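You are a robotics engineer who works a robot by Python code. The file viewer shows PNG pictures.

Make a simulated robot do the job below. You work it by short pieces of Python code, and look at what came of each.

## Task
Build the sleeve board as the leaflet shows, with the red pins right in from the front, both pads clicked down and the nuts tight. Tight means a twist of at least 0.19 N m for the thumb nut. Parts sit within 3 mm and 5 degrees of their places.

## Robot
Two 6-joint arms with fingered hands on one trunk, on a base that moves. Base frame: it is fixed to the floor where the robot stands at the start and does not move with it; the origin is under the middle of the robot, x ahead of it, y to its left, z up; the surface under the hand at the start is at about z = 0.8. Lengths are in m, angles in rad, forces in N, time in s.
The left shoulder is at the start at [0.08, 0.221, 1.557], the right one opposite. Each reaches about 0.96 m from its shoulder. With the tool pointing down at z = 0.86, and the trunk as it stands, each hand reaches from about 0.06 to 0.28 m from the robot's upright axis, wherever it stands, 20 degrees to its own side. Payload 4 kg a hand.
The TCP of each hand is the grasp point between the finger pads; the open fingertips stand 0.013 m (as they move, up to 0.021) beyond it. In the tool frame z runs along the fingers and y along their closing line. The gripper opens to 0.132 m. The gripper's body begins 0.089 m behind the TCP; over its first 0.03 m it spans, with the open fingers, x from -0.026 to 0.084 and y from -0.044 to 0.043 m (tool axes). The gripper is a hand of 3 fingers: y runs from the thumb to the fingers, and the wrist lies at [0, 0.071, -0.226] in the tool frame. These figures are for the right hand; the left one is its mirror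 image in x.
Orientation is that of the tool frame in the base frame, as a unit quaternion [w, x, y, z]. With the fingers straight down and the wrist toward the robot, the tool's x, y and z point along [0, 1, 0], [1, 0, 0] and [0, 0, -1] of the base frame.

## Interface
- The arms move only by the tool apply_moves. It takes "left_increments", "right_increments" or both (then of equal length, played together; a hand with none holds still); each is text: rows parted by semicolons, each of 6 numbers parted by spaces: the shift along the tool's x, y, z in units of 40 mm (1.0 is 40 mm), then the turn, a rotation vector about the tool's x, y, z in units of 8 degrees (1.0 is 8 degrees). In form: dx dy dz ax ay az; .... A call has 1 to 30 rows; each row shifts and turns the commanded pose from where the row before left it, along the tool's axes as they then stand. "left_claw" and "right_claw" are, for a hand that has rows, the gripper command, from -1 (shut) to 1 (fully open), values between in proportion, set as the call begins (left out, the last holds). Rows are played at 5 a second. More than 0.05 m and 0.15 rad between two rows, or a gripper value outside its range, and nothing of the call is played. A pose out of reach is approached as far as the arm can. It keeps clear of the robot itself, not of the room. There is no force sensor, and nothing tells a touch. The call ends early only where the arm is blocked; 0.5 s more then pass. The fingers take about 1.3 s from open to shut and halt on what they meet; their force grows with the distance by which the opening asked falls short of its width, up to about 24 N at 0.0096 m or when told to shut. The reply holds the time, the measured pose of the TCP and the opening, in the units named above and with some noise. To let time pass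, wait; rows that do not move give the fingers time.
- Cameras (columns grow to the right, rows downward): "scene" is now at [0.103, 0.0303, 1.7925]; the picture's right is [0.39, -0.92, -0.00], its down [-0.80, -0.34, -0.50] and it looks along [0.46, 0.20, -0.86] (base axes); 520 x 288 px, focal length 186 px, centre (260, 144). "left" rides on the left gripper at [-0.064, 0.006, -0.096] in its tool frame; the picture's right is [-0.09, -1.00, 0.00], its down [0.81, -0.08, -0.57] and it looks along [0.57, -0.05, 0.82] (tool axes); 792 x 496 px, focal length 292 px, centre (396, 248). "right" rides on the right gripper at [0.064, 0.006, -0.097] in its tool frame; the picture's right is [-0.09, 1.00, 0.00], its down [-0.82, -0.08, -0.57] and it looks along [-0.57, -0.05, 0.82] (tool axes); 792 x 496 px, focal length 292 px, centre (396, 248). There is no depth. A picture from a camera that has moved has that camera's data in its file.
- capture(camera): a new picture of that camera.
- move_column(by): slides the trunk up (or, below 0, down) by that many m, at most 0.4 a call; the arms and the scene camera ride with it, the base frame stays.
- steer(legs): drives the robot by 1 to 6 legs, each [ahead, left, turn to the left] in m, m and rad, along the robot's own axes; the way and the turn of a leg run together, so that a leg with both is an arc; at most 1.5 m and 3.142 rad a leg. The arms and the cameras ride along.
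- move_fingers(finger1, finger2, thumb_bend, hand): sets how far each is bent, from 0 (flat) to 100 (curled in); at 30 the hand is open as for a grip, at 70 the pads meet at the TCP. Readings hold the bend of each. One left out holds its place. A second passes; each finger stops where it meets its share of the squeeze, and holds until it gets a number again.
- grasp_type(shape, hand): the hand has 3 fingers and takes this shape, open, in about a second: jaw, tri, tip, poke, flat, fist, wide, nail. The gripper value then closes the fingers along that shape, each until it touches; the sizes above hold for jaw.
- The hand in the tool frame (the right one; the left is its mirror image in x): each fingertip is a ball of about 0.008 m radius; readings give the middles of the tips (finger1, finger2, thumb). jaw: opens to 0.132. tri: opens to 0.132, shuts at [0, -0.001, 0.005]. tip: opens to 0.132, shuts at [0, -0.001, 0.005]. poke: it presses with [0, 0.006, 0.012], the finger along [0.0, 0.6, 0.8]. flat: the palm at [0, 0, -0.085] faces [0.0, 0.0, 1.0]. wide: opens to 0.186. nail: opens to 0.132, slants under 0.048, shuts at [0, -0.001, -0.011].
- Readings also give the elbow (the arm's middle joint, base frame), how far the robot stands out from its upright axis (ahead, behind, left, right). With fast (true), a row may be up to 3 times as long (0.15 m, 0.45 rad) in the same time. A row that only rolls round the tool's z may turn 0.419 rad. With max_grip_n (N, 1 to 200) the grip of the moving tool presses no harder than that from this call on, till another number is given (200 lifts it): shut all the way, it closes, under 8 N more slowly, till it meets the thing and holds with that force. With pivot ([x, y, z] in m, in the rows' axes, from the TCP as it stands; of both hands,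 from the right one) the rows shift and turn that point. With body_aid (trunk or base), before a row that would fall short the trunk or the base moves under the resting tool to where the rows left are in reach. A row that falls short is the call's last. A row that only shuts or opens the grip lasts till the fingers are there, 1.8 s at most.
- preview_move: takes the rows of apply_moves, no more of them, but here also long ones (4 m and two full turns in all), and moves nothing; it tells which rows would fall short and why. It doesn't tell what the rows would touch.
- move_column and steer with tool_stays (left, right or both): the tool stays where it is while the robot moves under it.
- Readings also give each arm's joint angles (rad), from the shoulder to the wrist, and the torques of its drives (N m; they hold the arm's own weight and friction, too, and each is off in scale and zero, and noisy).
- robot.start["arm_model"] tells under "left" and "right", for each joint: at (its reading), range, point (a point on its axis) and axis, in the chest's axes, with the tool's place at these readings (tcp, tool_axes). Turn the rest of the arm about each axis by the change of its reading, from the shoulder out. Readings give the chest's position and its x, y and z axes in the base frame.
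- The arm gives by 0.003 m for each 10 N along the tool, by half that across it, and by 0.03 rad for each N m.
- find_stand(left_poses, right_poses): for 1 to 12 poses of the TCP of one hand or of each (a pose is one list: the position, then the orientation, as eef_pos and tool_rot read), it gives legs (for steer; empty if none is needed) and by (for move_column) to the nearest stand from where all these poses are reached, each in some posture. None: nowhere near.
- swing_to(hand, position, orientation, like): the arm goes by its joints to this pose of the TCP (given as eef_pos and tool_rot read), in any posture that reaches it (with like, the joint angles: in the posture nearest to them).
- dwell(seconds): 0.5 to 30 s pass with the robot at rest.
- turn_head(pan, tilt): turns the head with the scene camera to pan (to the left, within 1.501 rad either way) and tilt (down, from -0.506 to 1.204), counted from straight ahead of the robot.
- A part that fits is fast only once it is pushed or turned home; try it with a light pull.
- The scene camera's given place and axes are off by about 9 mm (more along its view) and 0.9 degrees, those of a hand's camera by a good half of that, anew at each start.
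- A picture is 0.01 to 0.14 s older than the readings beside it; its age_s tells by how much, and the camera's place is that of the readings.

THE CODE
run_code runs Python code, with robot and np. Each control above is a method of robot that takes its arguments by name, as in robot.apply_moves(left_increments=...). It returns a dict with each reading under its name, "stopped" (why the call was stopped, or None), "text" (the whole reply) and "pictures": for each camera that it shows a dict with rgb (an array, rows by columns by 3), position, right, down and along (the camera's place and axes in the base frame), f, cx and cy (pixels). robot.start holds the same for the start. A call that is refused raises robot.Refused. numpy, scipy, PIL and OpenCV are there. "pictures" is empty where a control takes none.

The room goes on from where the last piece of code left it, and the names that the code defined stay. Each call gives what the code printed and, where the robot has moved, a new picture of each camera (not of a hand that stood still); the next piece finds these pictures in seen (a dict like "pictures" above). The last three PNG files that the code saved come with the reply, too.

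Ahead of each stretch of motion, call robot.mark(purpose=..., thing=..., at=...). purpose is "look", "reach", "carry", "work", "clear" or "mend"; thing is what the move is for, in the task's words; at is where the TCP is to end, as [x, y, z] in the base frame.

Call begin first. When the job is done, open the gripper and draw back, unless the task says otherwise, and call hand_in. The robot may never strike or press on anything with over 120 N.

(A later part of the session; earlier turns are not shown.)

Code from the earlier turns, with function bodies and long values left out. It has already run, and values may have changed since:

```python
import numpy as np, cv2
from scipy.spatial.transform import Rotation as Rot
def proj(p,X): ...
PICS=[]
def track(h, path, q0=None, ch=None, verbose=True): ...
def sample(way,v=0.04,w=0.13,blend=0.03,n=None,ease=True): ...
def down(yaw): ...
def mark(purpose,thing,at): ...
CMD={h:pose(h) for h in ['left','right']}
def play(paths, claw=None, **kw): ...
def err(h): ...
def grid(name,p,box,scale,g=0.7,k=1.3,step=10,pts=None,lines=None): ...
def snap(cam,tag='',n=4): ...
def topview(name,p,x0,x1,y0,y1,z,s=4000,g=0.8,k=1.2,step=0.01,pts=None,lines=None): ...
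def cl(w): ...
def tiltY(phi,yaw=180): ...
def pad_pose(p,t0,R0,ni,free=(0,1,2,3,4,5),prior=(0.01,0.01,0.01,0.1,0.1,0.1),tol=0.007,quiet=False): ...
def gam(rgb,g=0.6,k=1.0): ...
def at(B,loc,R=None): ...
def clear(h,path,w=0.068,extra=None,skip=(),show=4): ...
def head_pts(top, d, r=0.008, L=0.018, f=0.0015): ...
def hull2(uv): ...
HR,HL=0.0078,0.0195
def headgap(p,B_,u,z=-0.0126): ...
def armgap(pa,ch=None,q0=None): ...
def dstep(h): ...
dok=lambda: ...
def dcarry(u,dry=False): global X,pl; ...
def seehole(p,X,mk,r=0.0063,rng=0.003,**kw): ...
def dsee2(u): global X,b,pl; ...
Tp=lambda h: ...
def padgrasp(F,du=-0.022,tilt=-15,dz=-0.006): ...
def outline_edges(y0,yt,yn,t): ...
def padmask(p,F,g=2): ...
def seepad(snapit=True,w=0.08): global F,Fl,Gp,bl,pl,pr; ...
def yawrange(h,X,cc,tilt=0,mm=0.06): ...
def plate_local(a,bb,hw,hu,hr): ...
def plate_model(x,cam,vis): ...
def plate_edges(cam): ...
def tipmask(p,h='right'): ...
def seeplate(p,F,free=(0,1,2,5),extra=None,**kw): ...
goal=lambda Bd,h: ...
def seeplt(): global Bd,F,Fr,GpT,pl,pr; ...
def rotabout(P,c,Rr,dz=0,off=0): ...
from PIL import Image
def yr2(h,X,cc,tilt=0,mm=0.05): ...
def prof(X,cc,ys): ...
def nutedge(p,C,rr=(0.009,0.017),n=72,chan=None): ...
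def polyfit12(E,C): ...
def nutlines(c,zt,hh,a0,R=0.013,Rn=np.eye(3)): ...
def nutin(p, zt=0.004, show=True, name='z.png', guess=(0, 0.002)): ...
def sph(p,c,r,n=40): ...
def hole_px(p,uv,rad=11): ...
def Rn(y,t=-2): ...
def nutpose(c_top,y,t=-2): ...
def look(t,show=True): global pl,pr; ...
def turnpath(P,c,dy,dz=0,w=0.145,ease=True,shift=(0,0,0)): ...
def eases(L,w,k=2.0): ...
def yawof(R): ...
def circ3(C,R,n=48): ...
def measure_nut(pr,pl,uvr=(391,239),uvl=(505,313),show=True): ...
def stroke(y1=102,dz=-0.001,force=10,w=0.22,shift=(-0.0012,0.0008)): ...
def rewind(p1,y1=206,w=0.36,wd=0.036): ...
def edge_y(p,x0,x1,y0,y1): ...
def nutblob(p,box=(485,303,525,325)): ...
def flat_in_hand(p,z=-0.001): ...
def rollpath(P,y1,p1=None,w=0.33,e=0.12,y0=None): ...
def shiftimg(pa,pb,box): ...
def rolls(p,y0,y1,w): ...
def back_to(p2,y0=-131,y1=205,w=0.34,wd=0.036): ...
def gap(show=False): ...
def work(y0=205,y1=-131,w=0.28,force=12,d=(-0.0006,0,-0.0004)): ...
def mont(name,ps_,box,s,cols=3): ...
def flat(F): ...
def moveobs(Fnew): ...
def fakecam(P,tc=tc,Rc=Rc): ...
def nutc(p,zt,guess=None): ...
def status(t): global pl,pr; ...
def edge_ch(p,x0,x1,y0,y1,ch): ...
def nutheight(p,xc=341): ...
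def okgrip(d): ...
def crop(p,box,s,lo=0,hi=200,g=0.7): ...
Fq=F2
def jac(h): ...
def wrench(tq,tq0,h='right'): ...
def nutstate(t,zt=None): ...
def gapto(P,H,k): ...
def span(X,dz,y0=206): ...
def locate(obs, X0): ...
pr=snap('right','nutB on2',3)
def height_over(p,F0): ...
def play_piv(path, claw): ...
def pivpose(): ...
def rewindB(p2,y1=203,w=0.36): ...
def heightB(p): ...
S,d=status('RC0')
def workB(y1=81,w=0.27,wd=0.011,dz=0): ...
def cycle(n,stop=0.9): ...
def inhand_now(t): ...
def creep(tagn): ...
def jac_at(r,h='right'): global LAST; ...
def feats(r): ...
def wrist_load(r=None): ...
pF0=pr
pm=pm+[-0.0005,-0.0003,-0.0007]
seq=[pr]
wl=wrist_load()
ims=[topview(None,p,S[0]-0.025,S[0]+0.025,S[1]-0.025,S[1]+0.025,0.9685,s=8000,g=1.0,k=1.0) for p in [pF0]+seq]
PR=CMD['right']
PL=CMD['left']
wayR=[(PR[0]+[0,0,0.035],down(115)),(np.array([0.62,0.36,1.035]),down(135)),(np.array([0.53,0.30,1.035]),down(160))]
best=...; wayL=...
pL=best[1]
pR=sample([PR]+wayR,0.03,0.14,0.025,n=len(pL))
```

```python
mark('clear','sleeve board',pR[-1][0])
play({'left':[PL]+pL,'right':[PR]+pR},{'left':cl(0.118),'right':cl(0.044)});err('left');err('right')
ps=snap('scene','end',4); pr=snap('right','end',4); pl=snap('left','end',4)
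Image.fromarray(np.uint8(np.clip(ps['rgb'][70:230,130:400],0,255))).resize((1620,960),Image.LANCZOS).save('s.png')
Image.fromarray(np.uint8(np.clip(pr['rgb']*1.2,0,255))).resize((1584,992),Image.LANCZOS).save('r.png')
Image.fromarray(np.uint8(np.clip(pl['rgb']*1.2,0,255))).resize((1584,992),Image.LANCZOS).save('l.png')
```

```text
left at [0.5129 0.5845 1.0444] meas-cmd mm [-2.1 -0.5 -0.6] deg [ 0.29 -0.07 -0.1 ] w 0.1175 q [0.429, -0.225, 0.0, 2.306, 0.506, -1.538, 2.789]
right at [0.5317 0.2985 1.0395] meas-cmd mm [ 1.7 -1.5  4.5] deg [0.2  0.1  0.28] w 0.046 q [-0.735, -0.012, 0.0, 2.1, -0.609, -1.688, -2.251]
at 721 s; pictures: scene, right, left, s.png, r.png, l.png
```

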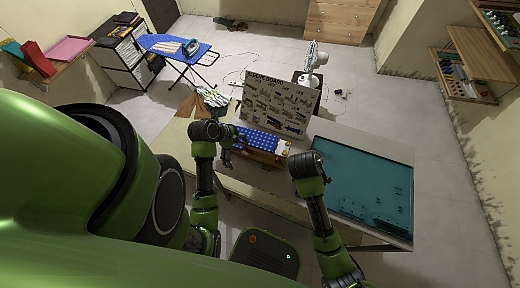

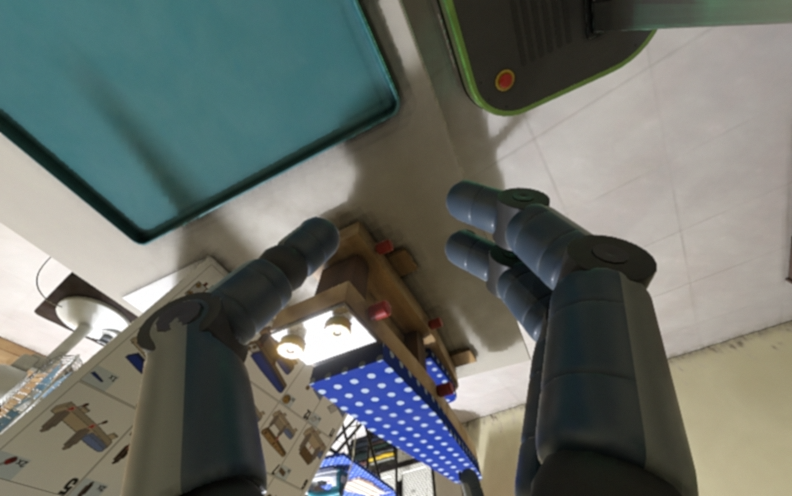

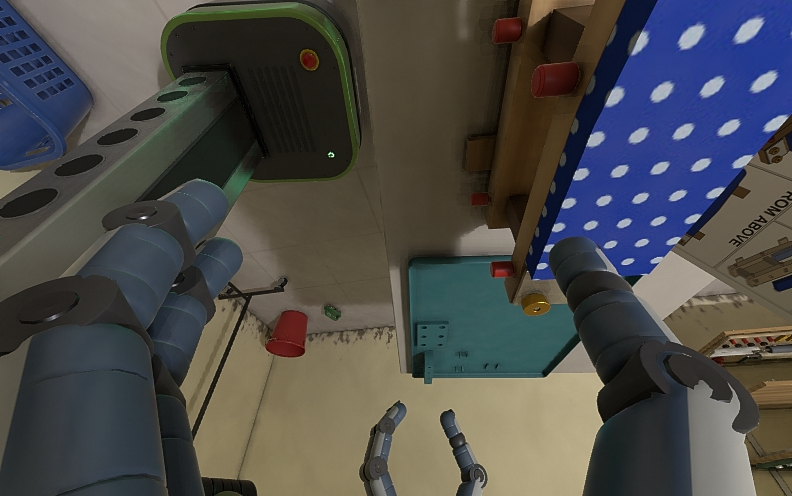

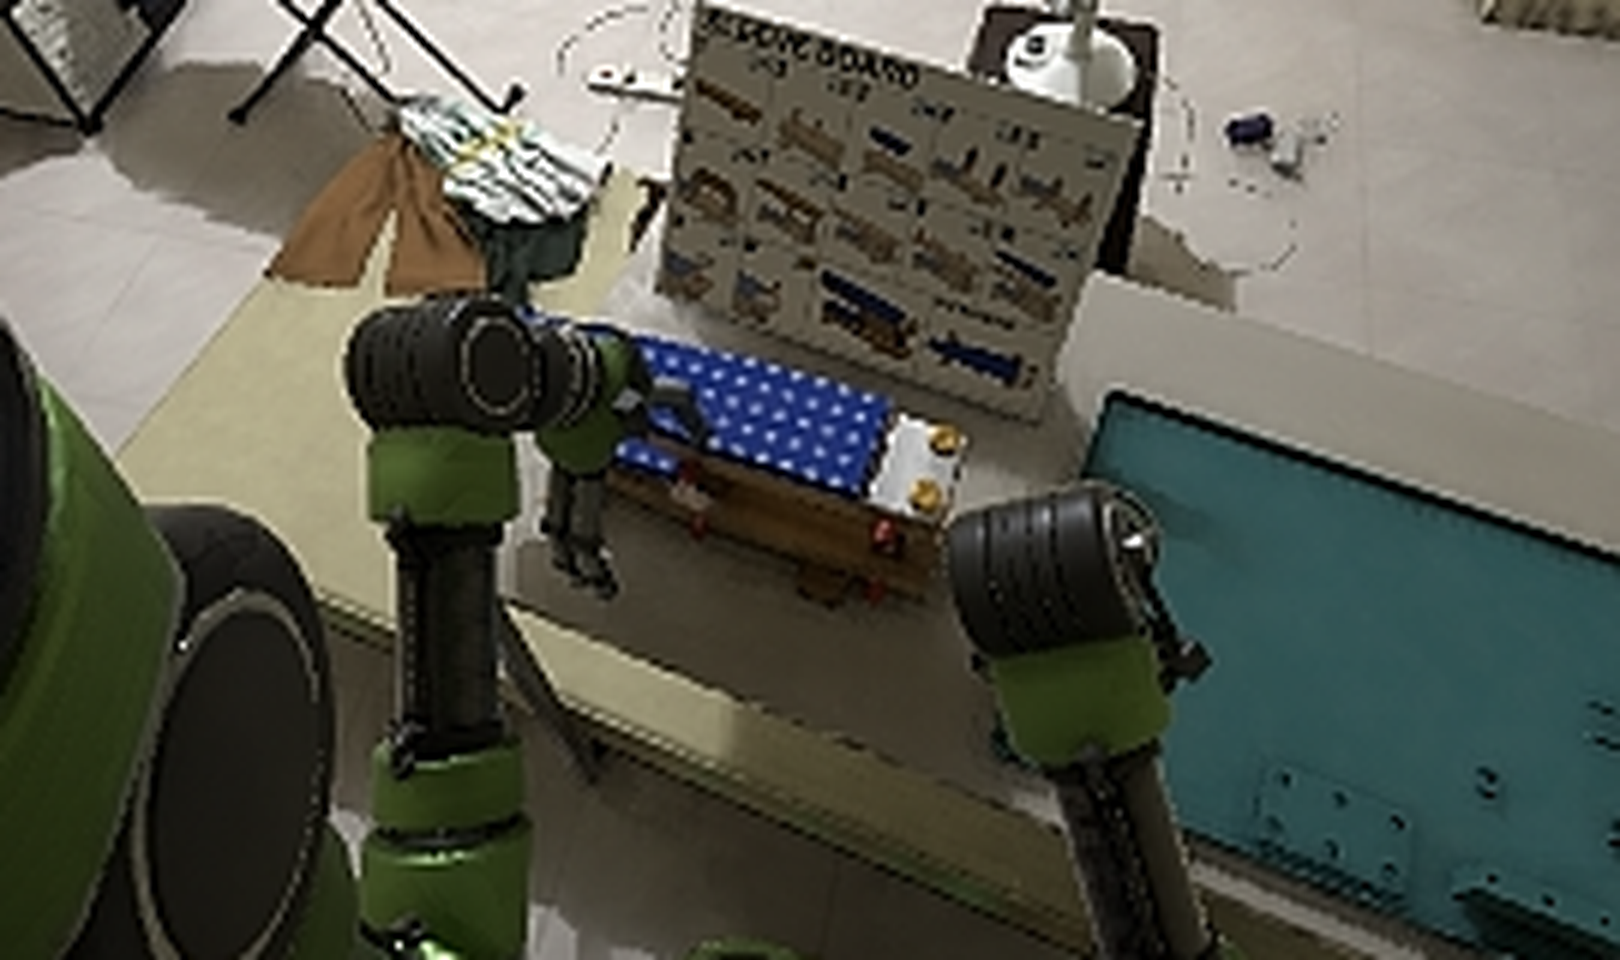

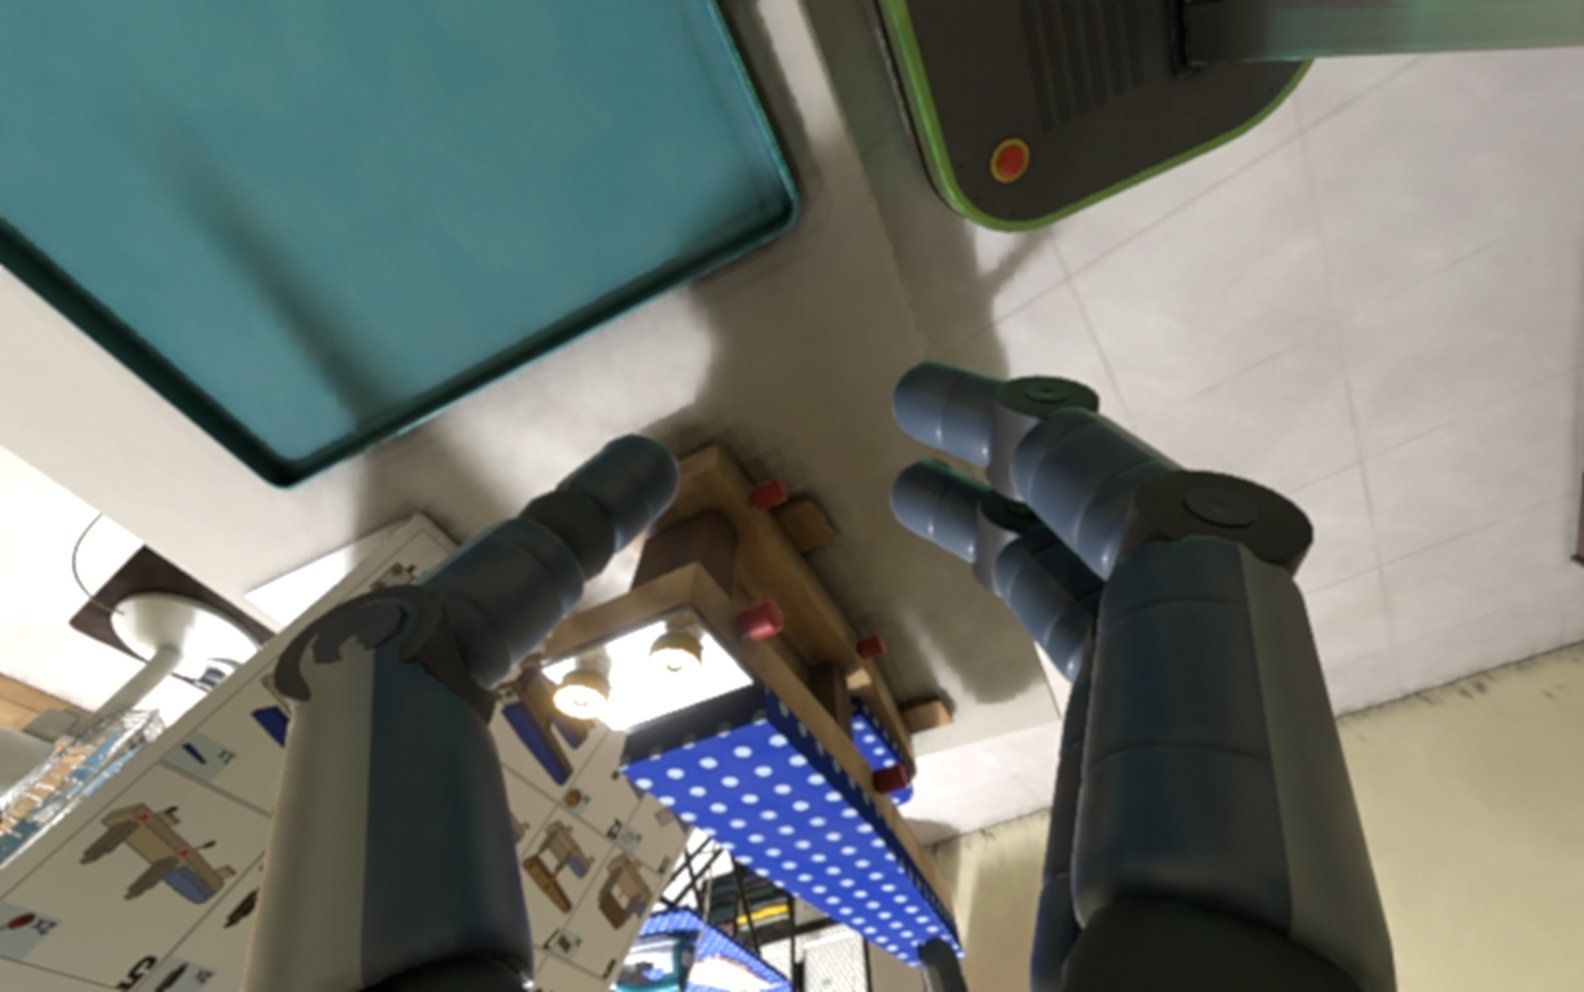

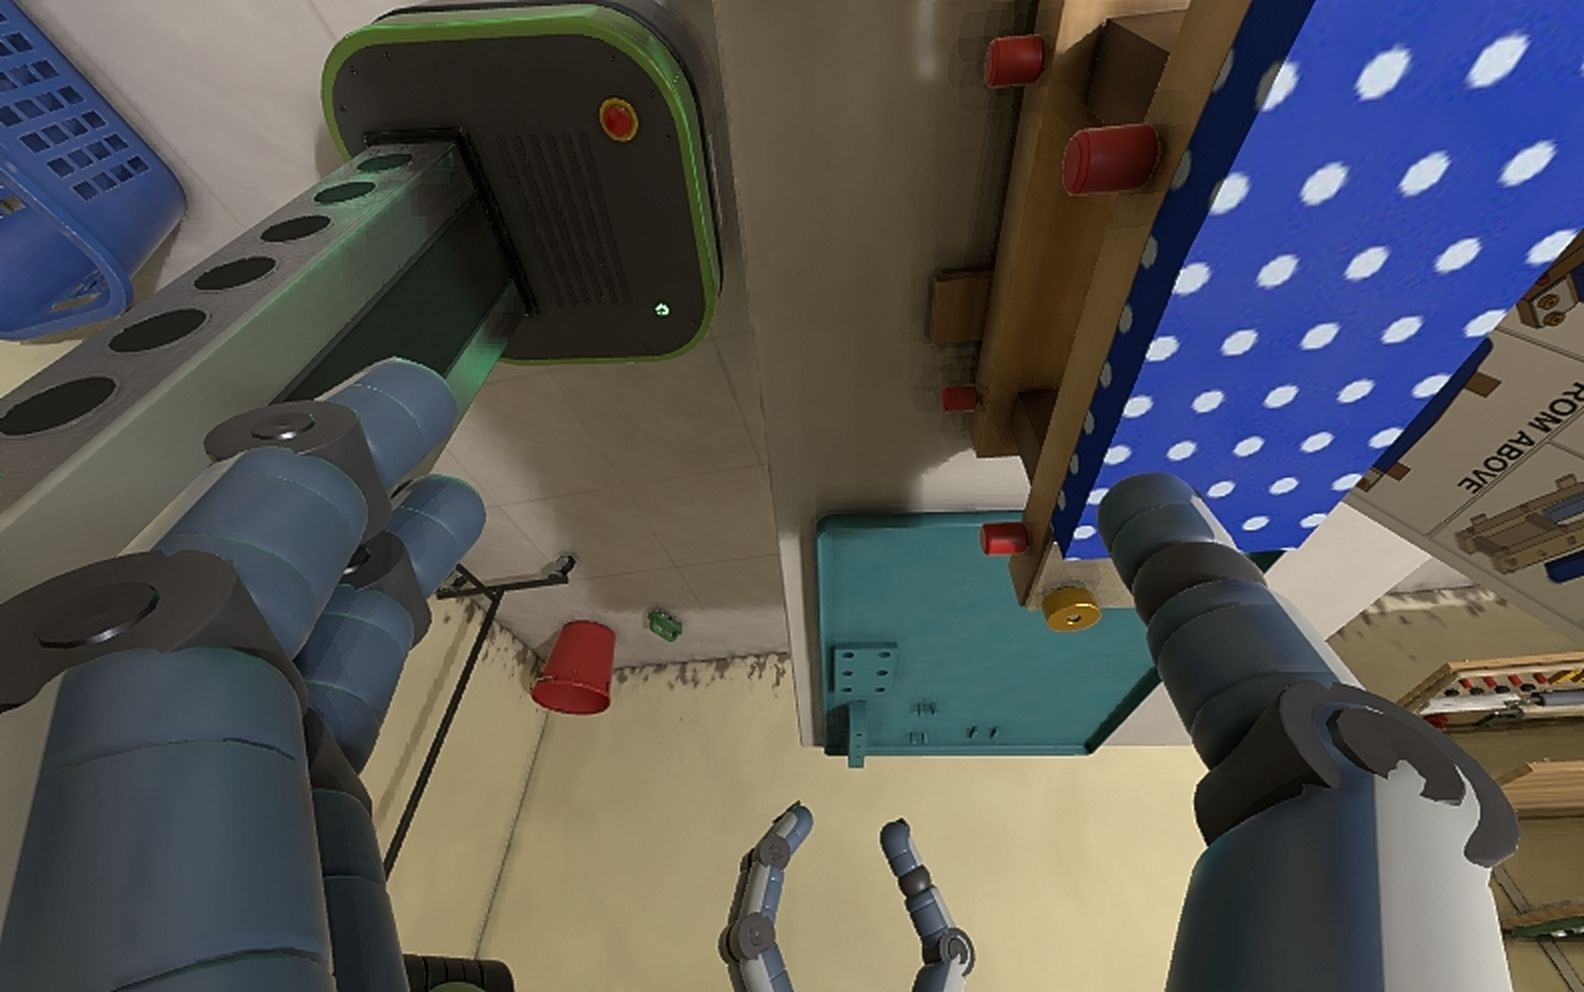

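```python
from PIL import Image
out={}
for c in ['scene','left','right']:
    r=robot.capture(camera=c)
    p=r['pictures'][c]
    out[c]=p
    im=Image.fromarray(np.asarray(p['rgb']).astype(np.uint8))
    s=3 if c=='scene' else 2
    im.resize((im.width*s,im.height*s),Image.LANCZOS).save(f'/tmp/final_{c}.png')
print(r['text'][:1500])
```

```text
taken
at 721 s; pictures: final_scene.png, final_left.png, final_right.png
```

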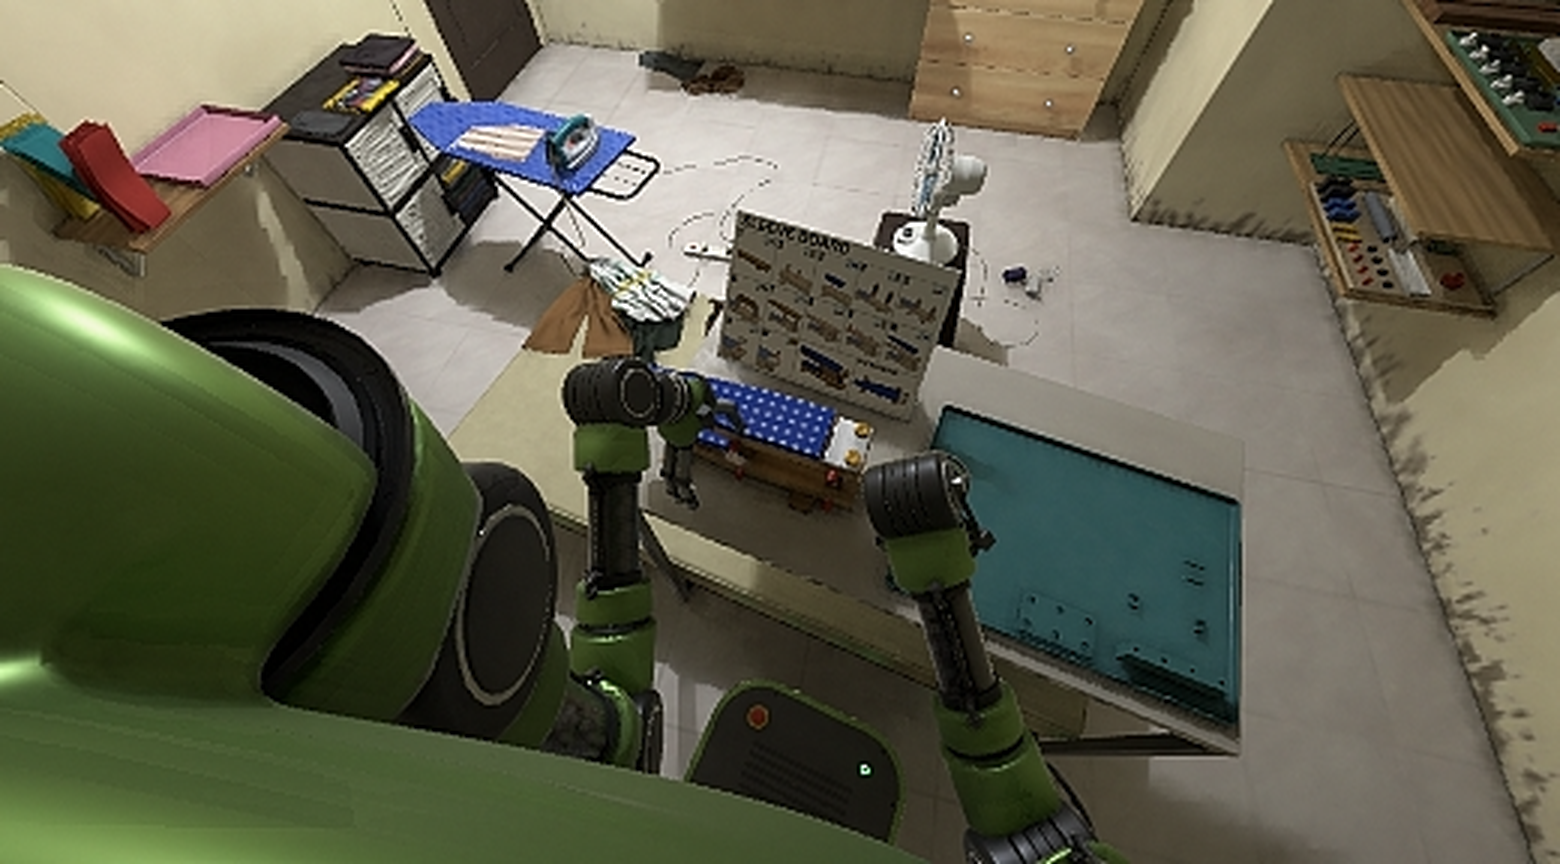

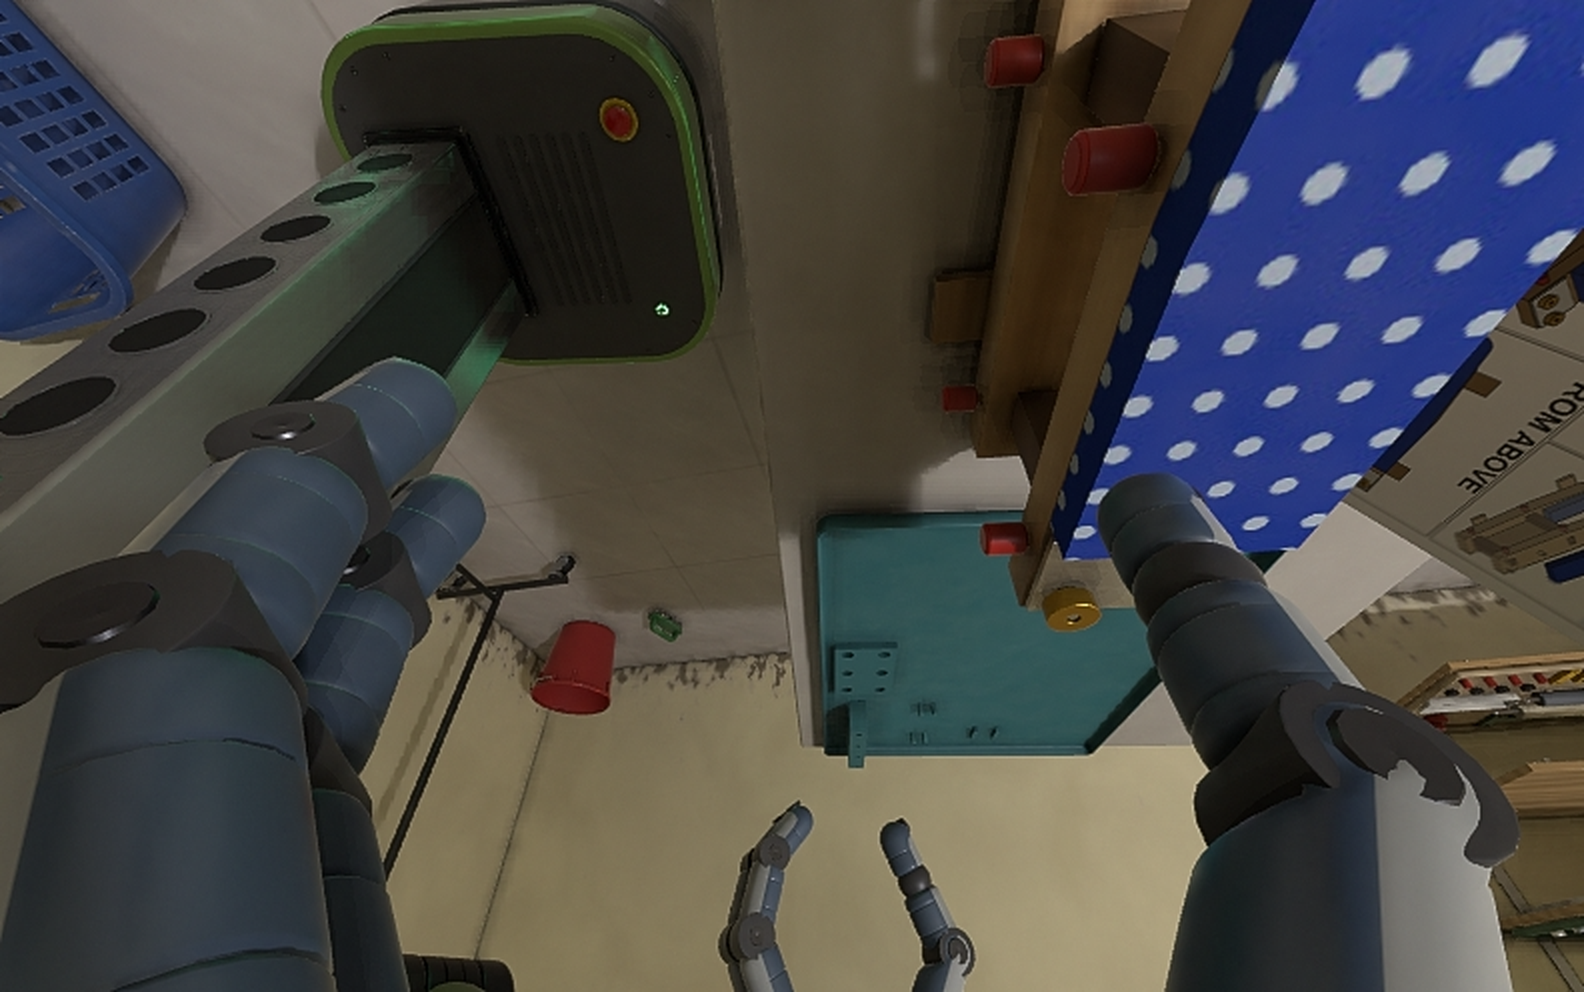

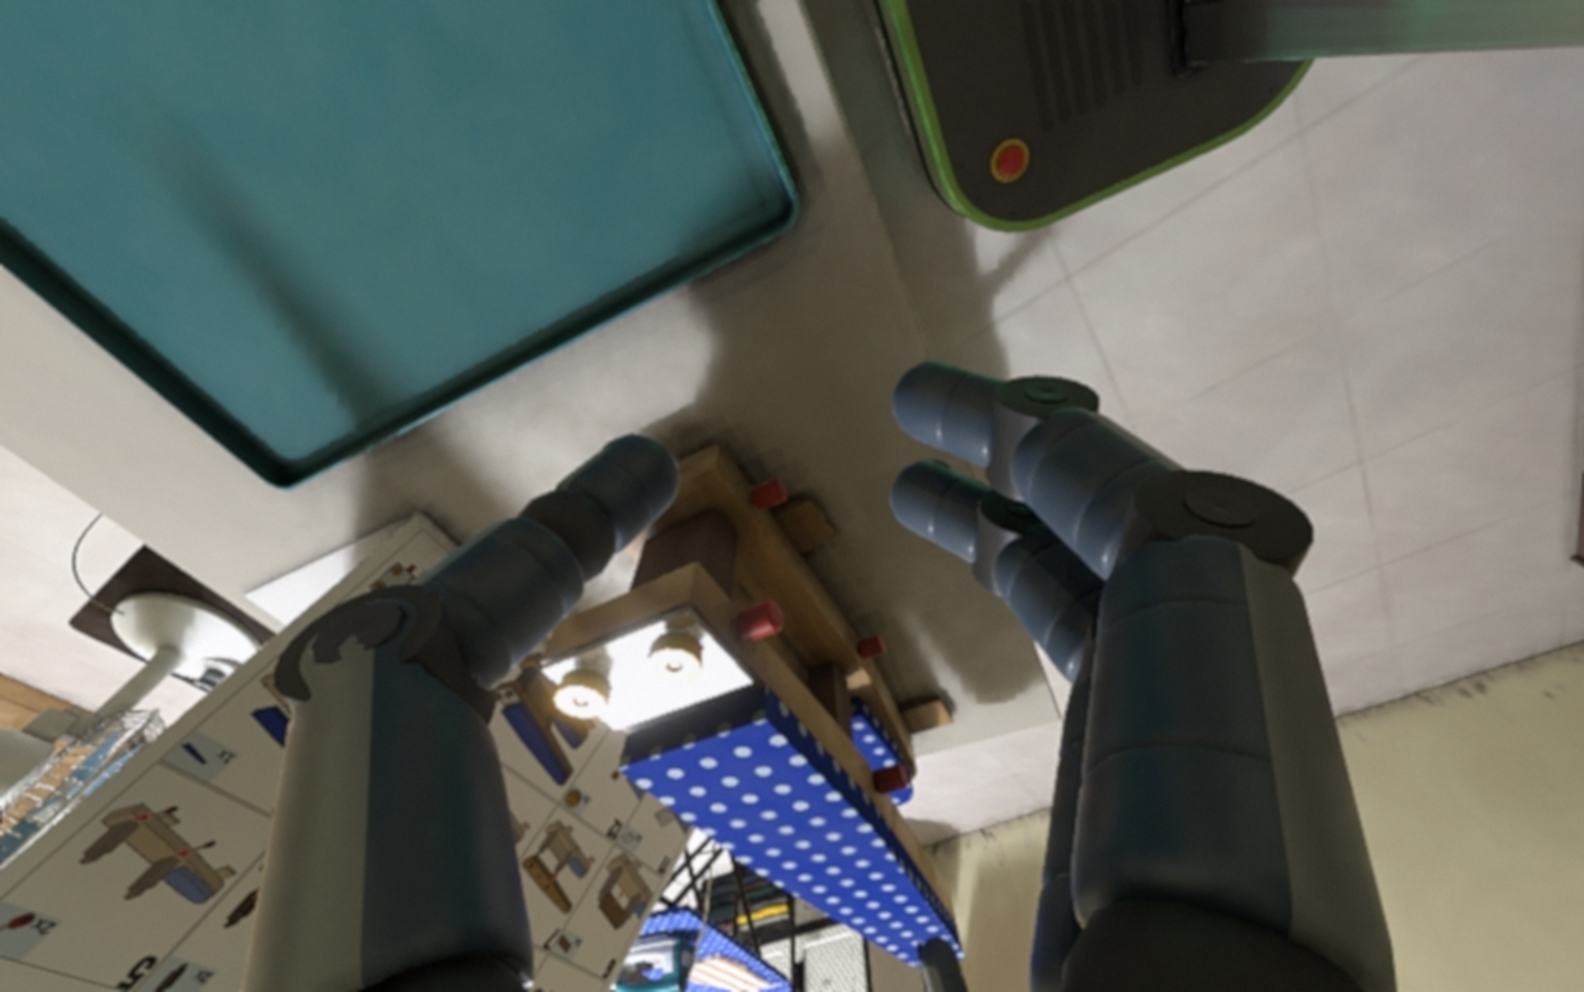

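```python
try:
    Fq2=pad_pose(pl,*Fq,8); B2=at(flat(Fq2),[-0.0007,-0.215,-0.02])
    print(headgap(pl,B2,0)); print(headgap(pl,B2,0.17))
except Exception as e: print('err',repr(e))
rgb=np.asarray(out['left']['rgb']).astype(np.uint8)
tiles=[]
for (cx,cy,h) in [(510,31,30),(560,80,40),(481,199,20),(503,269,22)]:
    x0,y0=max(cx-h,0),max(cy-h,0)
    t=rgb[y0:y0+2*h,x0:x0+2*h].astype(float)
    t=np.clip(255*(t/255)**0.6,0,255).astype(np.uint8)
    tiles.append(np.asarray(Image.fromarray(t).resize((480,480),Image.BICUBIC)))
Image.fromarray(np.vstack([np.hstack(tiles[:2]),np.hstack(tiles[2:])])).save('/tmp/pins_final.png')
```

```text
pad n 28 med 0.14 t [0.6518 0.6514 0.9701] rot deg [-0.    0.06  3.91]
head offset w,u mm [-2.4  3.3] 23 0.17
None
head offset w,u mm [-0.7  1.4] 73 0.57
None
at 721 s; pictures: pins_final.png
```

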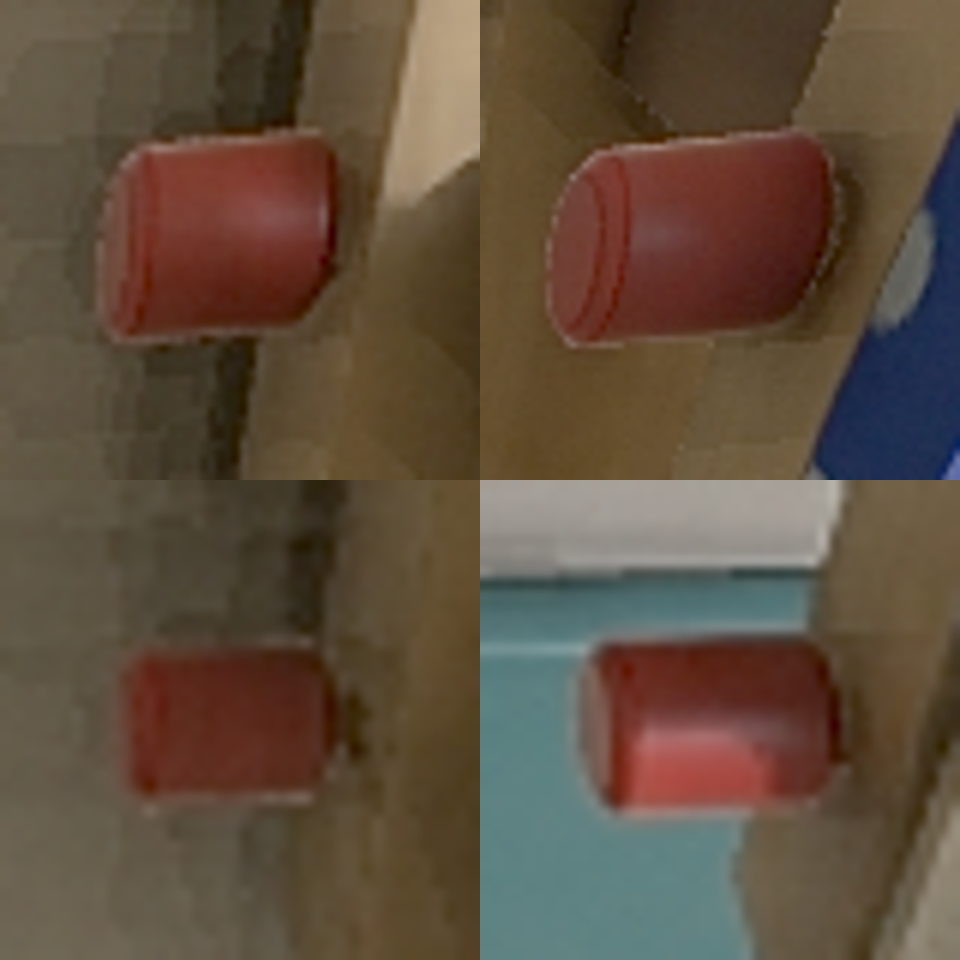

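```python
p=pl
Bb=at(B2,[0,0,-0.109])
def seated(Bx,u,z,g=0): return at(Bx,[-0.045-HL-g,u,z])[0]
def outline(p,Bx,u,z,g=0):
    eq,V=hull2(proj(p,head_pts(seated(Bx,u,z,g),Bx[1][:,0],r=HR,L=HL)));return np.vstack([V,V[:1]])
def line(p,Bx,a,b,n=20): return proj(p,Bx[0]+np.linspace(a,b,n)@Bx[1].T)
def overlay(p,Bt,Bb):
    L=[]
    for Bx,t_,ye in ((Bt,0.025,0.16),(Bb,0.03,0.2)):
        L+=[line(p,Bx,[-0.045,-0.04,0],[-0.045,ye,0]),line(p,Bx,[-0.045,-0.04,-t_],[-0.045,ye,-t_]),line(p,Bx,[-0.045,-0.04,0],[-0.045,-0.04,-t_]),line(p,Bx,[-0.045,-0.04,0],[0.045,-0.04,0])]
    L+=[outline(p,Bt,0,-0.0126),outline(p,Bt,0.17,-0.0126),outline(p,Bb,0,-0.012),outline(p,Bb,0.17,-0.012)]
    return L
a=grid(None,p,(450,160,570,330),7,step=20,lines=overlay(p,B2,Bb))
b=grid(None,p,(450,160,570,330),7,step=20)
Image.fromarray(np.hstack([a,b])).save('/tmp/ov1.png')
a=grid(None,p,(470,0,620,170),6,step=20,lines=overlay(p,B2,Bb))
b=grid(None,p,(470,0,620,170),6,step=20)
Image.fromarray(np.hstack([a,b])).save('/tmp/ov2.png')
```

```text
at 721 s; pictures: ov1.png, ov2.png
```

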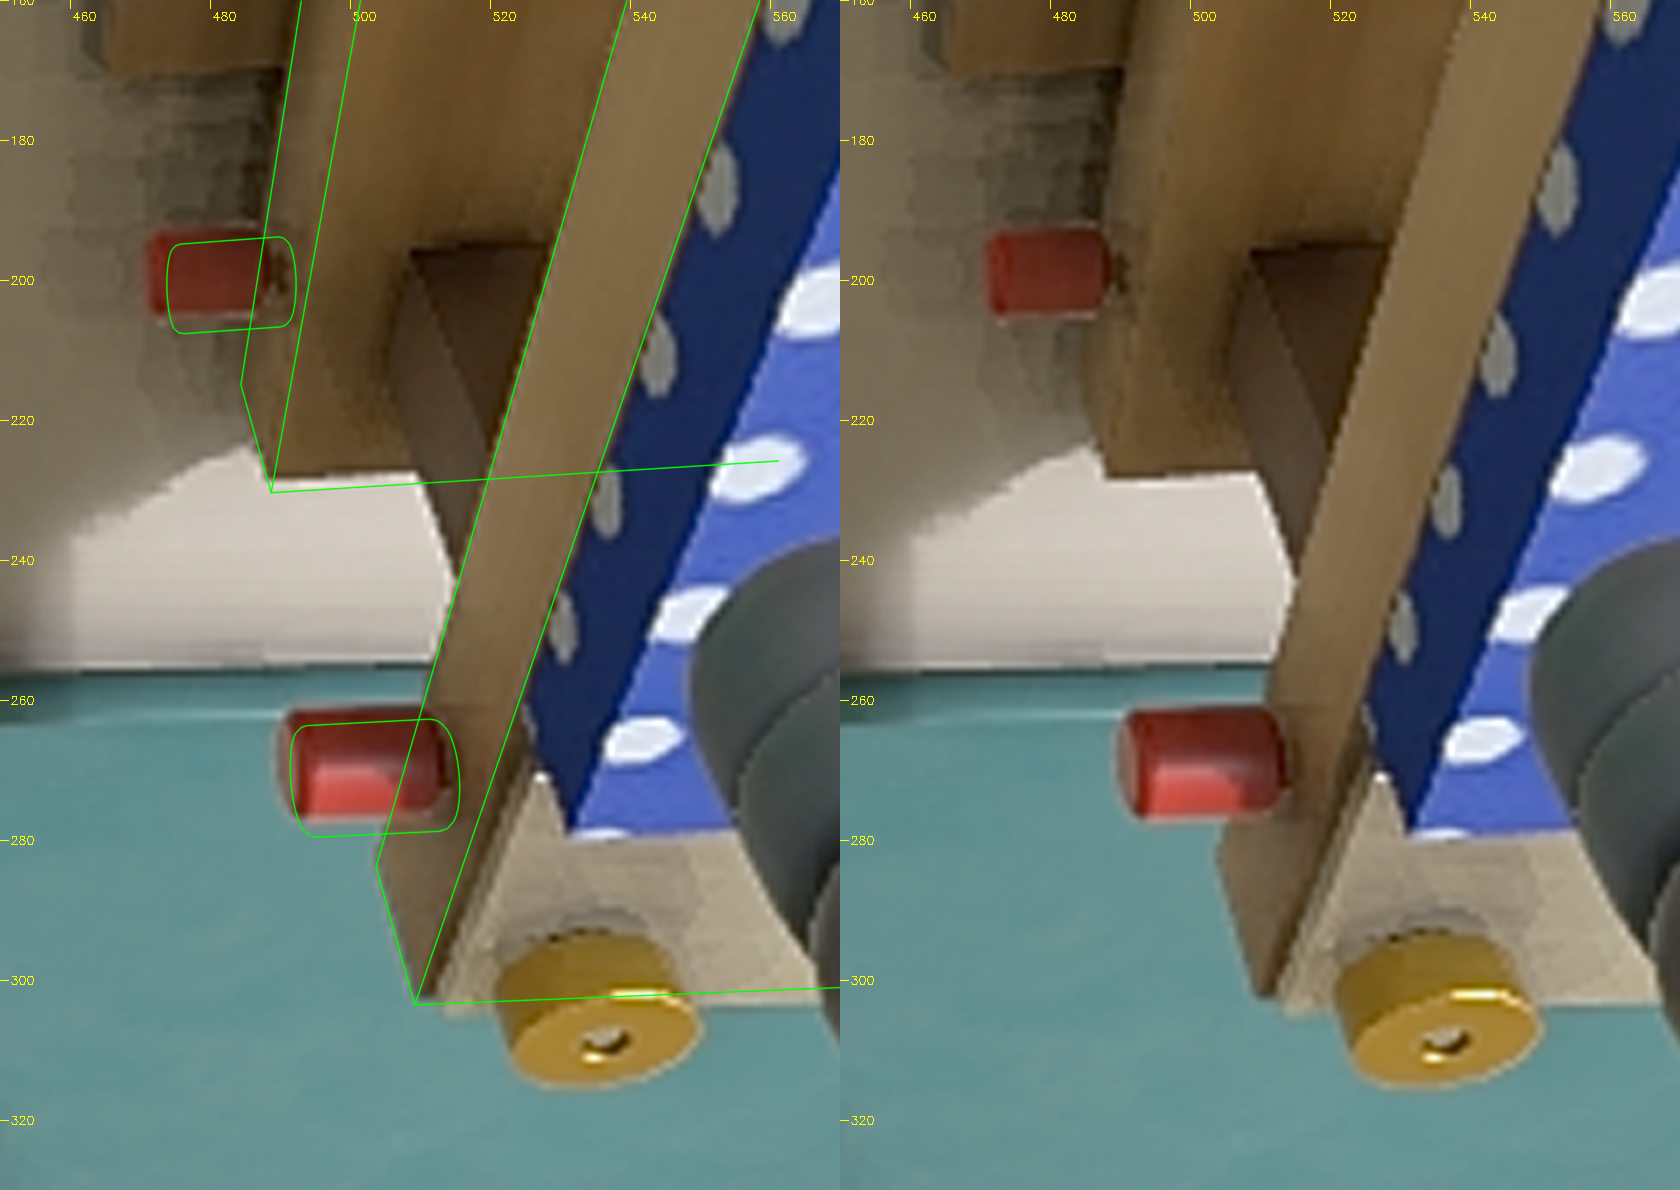

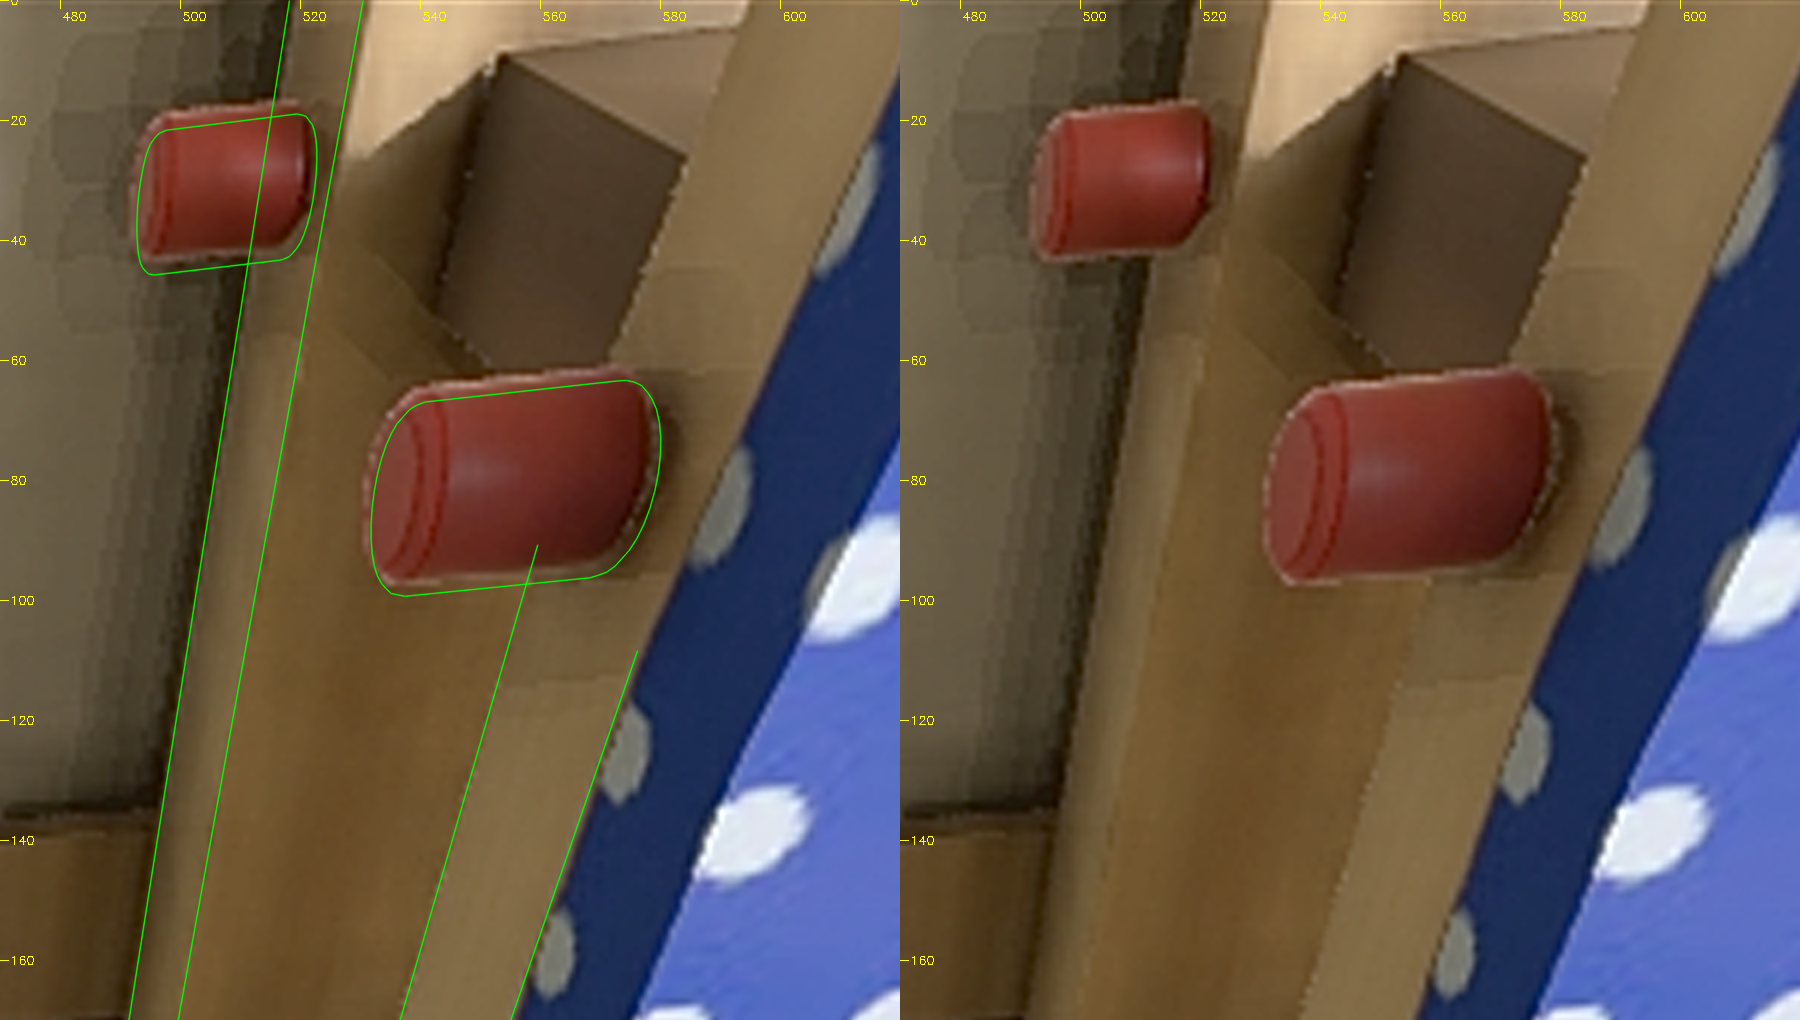

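```python
for i in [125,127,129,161,163,185,202,204,206,219,221,278,297,300,354,378,469]:
    q=PICS[i]; print(i,q['tag'],q['cam'],q['position'].round(3),q['along'].round(2))
print([(i,p_['tag']) for i,p_ in enumerate(PICS) if p_['cam']=='right' and i>95])
ims=[]
for i in [127,129,204,206,278,300]:
    q=PICS[i]; im=gam(q['rgb'],0.8,1.2).copy(); cv2.putText(im,str(i)+q['tag'],(10,30),0,0.8,(255,255,0),2); ims.append(im)
Image.fromarray(np.vstack([np.hstack(ims[0:2]),np.hstack(ims[2:4]),np.hstack(ims[4:6])])).save('/tmp/hist.png')
```

```text
125 pin 1 in left [0.785 0.513 0.899] [-0.68 -0.02 -0.73]
127 pin 1 pressed left [0.787 0.513 0.899] [-0.68 -0.02 -0.73]
129 pin 1 pulled left [0.787 0.513 0.897] [-0.68 -0.02 -0.73]
161 panel placed left [0.598 0.833 1.11 ] [-0.02 -0.58 -0.82]
163 over posts left [0.599 0.635 1.109] [-0.02 -0.58 -0.82]
185 watch pins left [0.508 0.905 1.083] [ 0.09 -0.74 -0.66]
202 pin 3 released left [0.507 0.905 1.083] [ 0.09 -0.74 -0.66]
204 pin 3 pressed left [0.507 0.905 1.083] [ 0.09 -0.74 -0.66]
206 after pin 3 left [0.507 0.905 1.083] [ 0.09 -0.74 -0.66]
219 pin 4 pressed left [0.508 0.944 1.098] [ 0.09 -0.74 -0.66]
221 pin 4 released left [0.508 0.944 1.098] [ 0.09 -0.74 -0.66]
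278 pad done left [0.525 0.795 1.113] [ 0.   -0.75 -0.67]
297 plate released left [0.517 0.651 1.113] [ 0.01 -0.75 -0.67]
300 n0 left [0.517 0.651 1.113] [ 0.01 -0.75 -0.67]
354 m0 left [0.518 0.651 1.113] [ 0.01 -0.75 -0.67]
378 A done left [0.65  0.642 1.   ] [ 0.06 -0.81 -0.59]
469 end left [0.518 0.663 1.113] [-0.04 -0.74 -0.67]
[(96, 'at post A'), (97, 'post A gripped'), (98, 'post A lifted'), (99, 'post A near mortise'), (101, 'post A'), (102, 'post A'), (103, 'post A'), (104, 'post A'), (107, 'post A released'), (108, 'pre pin'), (109, 'at pin'), (110, 'pin gripped'), (111, 'pin lifted'), (112, 'pin before hole 1'), (114, 'pin at hole 1'), (115, 'pin in hole 1'), (117, 'pin before hole 1'), (119, 'pin at hole 1'), (121, 'pin at hole 1'), (122, 'pin going in'), (123, 'pin going in'), (124, 'pin going in'), (126, 'pin going in'), (128, 'pin going in'), (130, 'pin going in'), (131, 'pin 1 released'), (132, 'pre pin 2'), (133, 'at pin 2'), (134, 'pin 2 gripped'), (135, 'pin 2 lifted'), (136, 'pin before hole 2'), (137, 'pin at hole 2'), (138, 'pin at hole 2'), (139, 'pin going in'), (140, 'pin going in'), (141, 'pin going in'), (142, 'pin 2 released'), (143, 'beside base'), (145, 'pre panel'), (147, 'at panel'), (148, 'panel gripped'), (149, 'panel lifted'), (150, 'panel near base'), (152, 'panel above posts'), (154, 'panel'), (156, 'panel'), (158, 'panel'), (160, 'panel placed'), (162, 'x'), (164, 'pre top board'), (165, 'pre top board taper'), (166, 'in gaps'), (167, 'board eased'), (168, 'at top board'), (169, 'top board gripped'), (170, 'top board lifted'), (171, 'top board up'), (172, 'top board near'), (174, 'top board'), (176, 'top board'), (178, 'top board'), (180, 'top board'), (182, 'top board released'), (183, 'over top board'), (184, 'over studs'), (186, 'pre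 pin 3'), (187, 'at pin 3'), (188, 'pin 3 lifted'), (189, 'pin 3 before hole'), (191, 'pin at hole'), (193, 'pin at hole'), (195, 'pin at hole'), (197, 'pin at hole'), (199, 'pin at hole'), (201, 'pin 3 released'), (203, 'pin 3 pressed'), (205, 'pre pin 4'), (207, 'at pin 4'), (208, 'pin 4 lifted'), (209, 'pin 4 before hole'), (211, 'pin at hole'), (213, 'pin at hole'), (215, 'pin at hole'), (217, 'pin at hole'), (220, 'pin 4 released'), (223, 'parked over plate'), (257, 'above big pad'), (259, 'at big pad'), (260, 'big pad gripped'), (261, 'big pad lifted'), (262, 'big pad up'), (263, 'big pad near'), (265, 'big pad'), (267, 'big pad'), (269, 'big pad'), (271, 'big pad pressed'), (273, 'big pad pulled'), (275, 'pad ends pressed'), (277, 'pad done'), (279, 'x'), (281, 'above plate'), (282, 'at plate'), (283, 'plate gripped'), (284, 'plate lifted'), (285, 'plate up'), (286, 'plate near'), (288, 'plate'), (290, 'plate'), (292, 'plate'), (294, 'plate'), (296, 'plate released'), (299, 'n0'), (301, 'nutA above'), (302, 'nutA down'), (303, 'nutA gripped'), (304, 'nutA lifted'), (305, 'nutA up'), (307, 'nutA over'), (309, 'nutA hover'), (311, 'nutA on'), (313, 'nutA on2'), (315, 'nutA s1'), (317, 'nutA r1'), (319, 'nutA s2'), (320, 'nutA r2'), (322, 's3a'), (323, 's3b'), (325, 's3c'), (326, 'nutA r3'), (328, 'nutA r3b'), (331, 'L0'), (332, 'L1a'), (334, 'L1b'), (336, 'L1c'), (338, 'R1'), (340, 'A0'), (342, 'R'), (344, 'A1'), (346, 'R'), (348, 'A2'), (350, 'R'), (353, 'm0'), (356, 'hold0'), (359, 'hold2'), (361, 'hold3'), (363, 'H0'), (364, 'B0'), (366, 'RB0'), (368, 'B1'), (370, 'm1'), (372, 'T0'), (374, 'T1'), (376, 'T2'), (379, 'A done'), (380, 'nutB above'), (381, 'nutB near'), (382, 'nutB down'), (383, 'nutB lifted'), (384, 'nutB over'), (386, 'nutB hover'), (388, 'nutB on'),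 (389, 'nutB on2'), (391, 'C0'), (393, 'RC0'), (395, 'C1'), (397, 'RC'), (399, 'C2'), (401, 'RC'), (403, 'C3'), (405, 'RC'), (407, 'C4'), (409, 'RC'), (411, 'C5'), (413, 'RC'), (415, 'C6'), (417, 'RC'), (419, 'C7'), (421, 'RC'), (423, 'C8'), (425, 'RC'), (427, 'C9'), (429, 'RC'), (431, 'C10'), (433, 'RC'), (435, 'C11'), (437, 'RC'), (439, 'D0g'), (441, 'D0'), (443, 'D1'), (445, 'E0'), (447, 'E1'), (449, 'E2'), (451, 'E3'), (453, 'E118'), (455, 'E104'), (457, 'E90'), (459, 'F0'), (461, 'F1'), (463, 'F2'), (465, 'F3'), (468, 'end')]
at 721 s; pictures: hist.png
```

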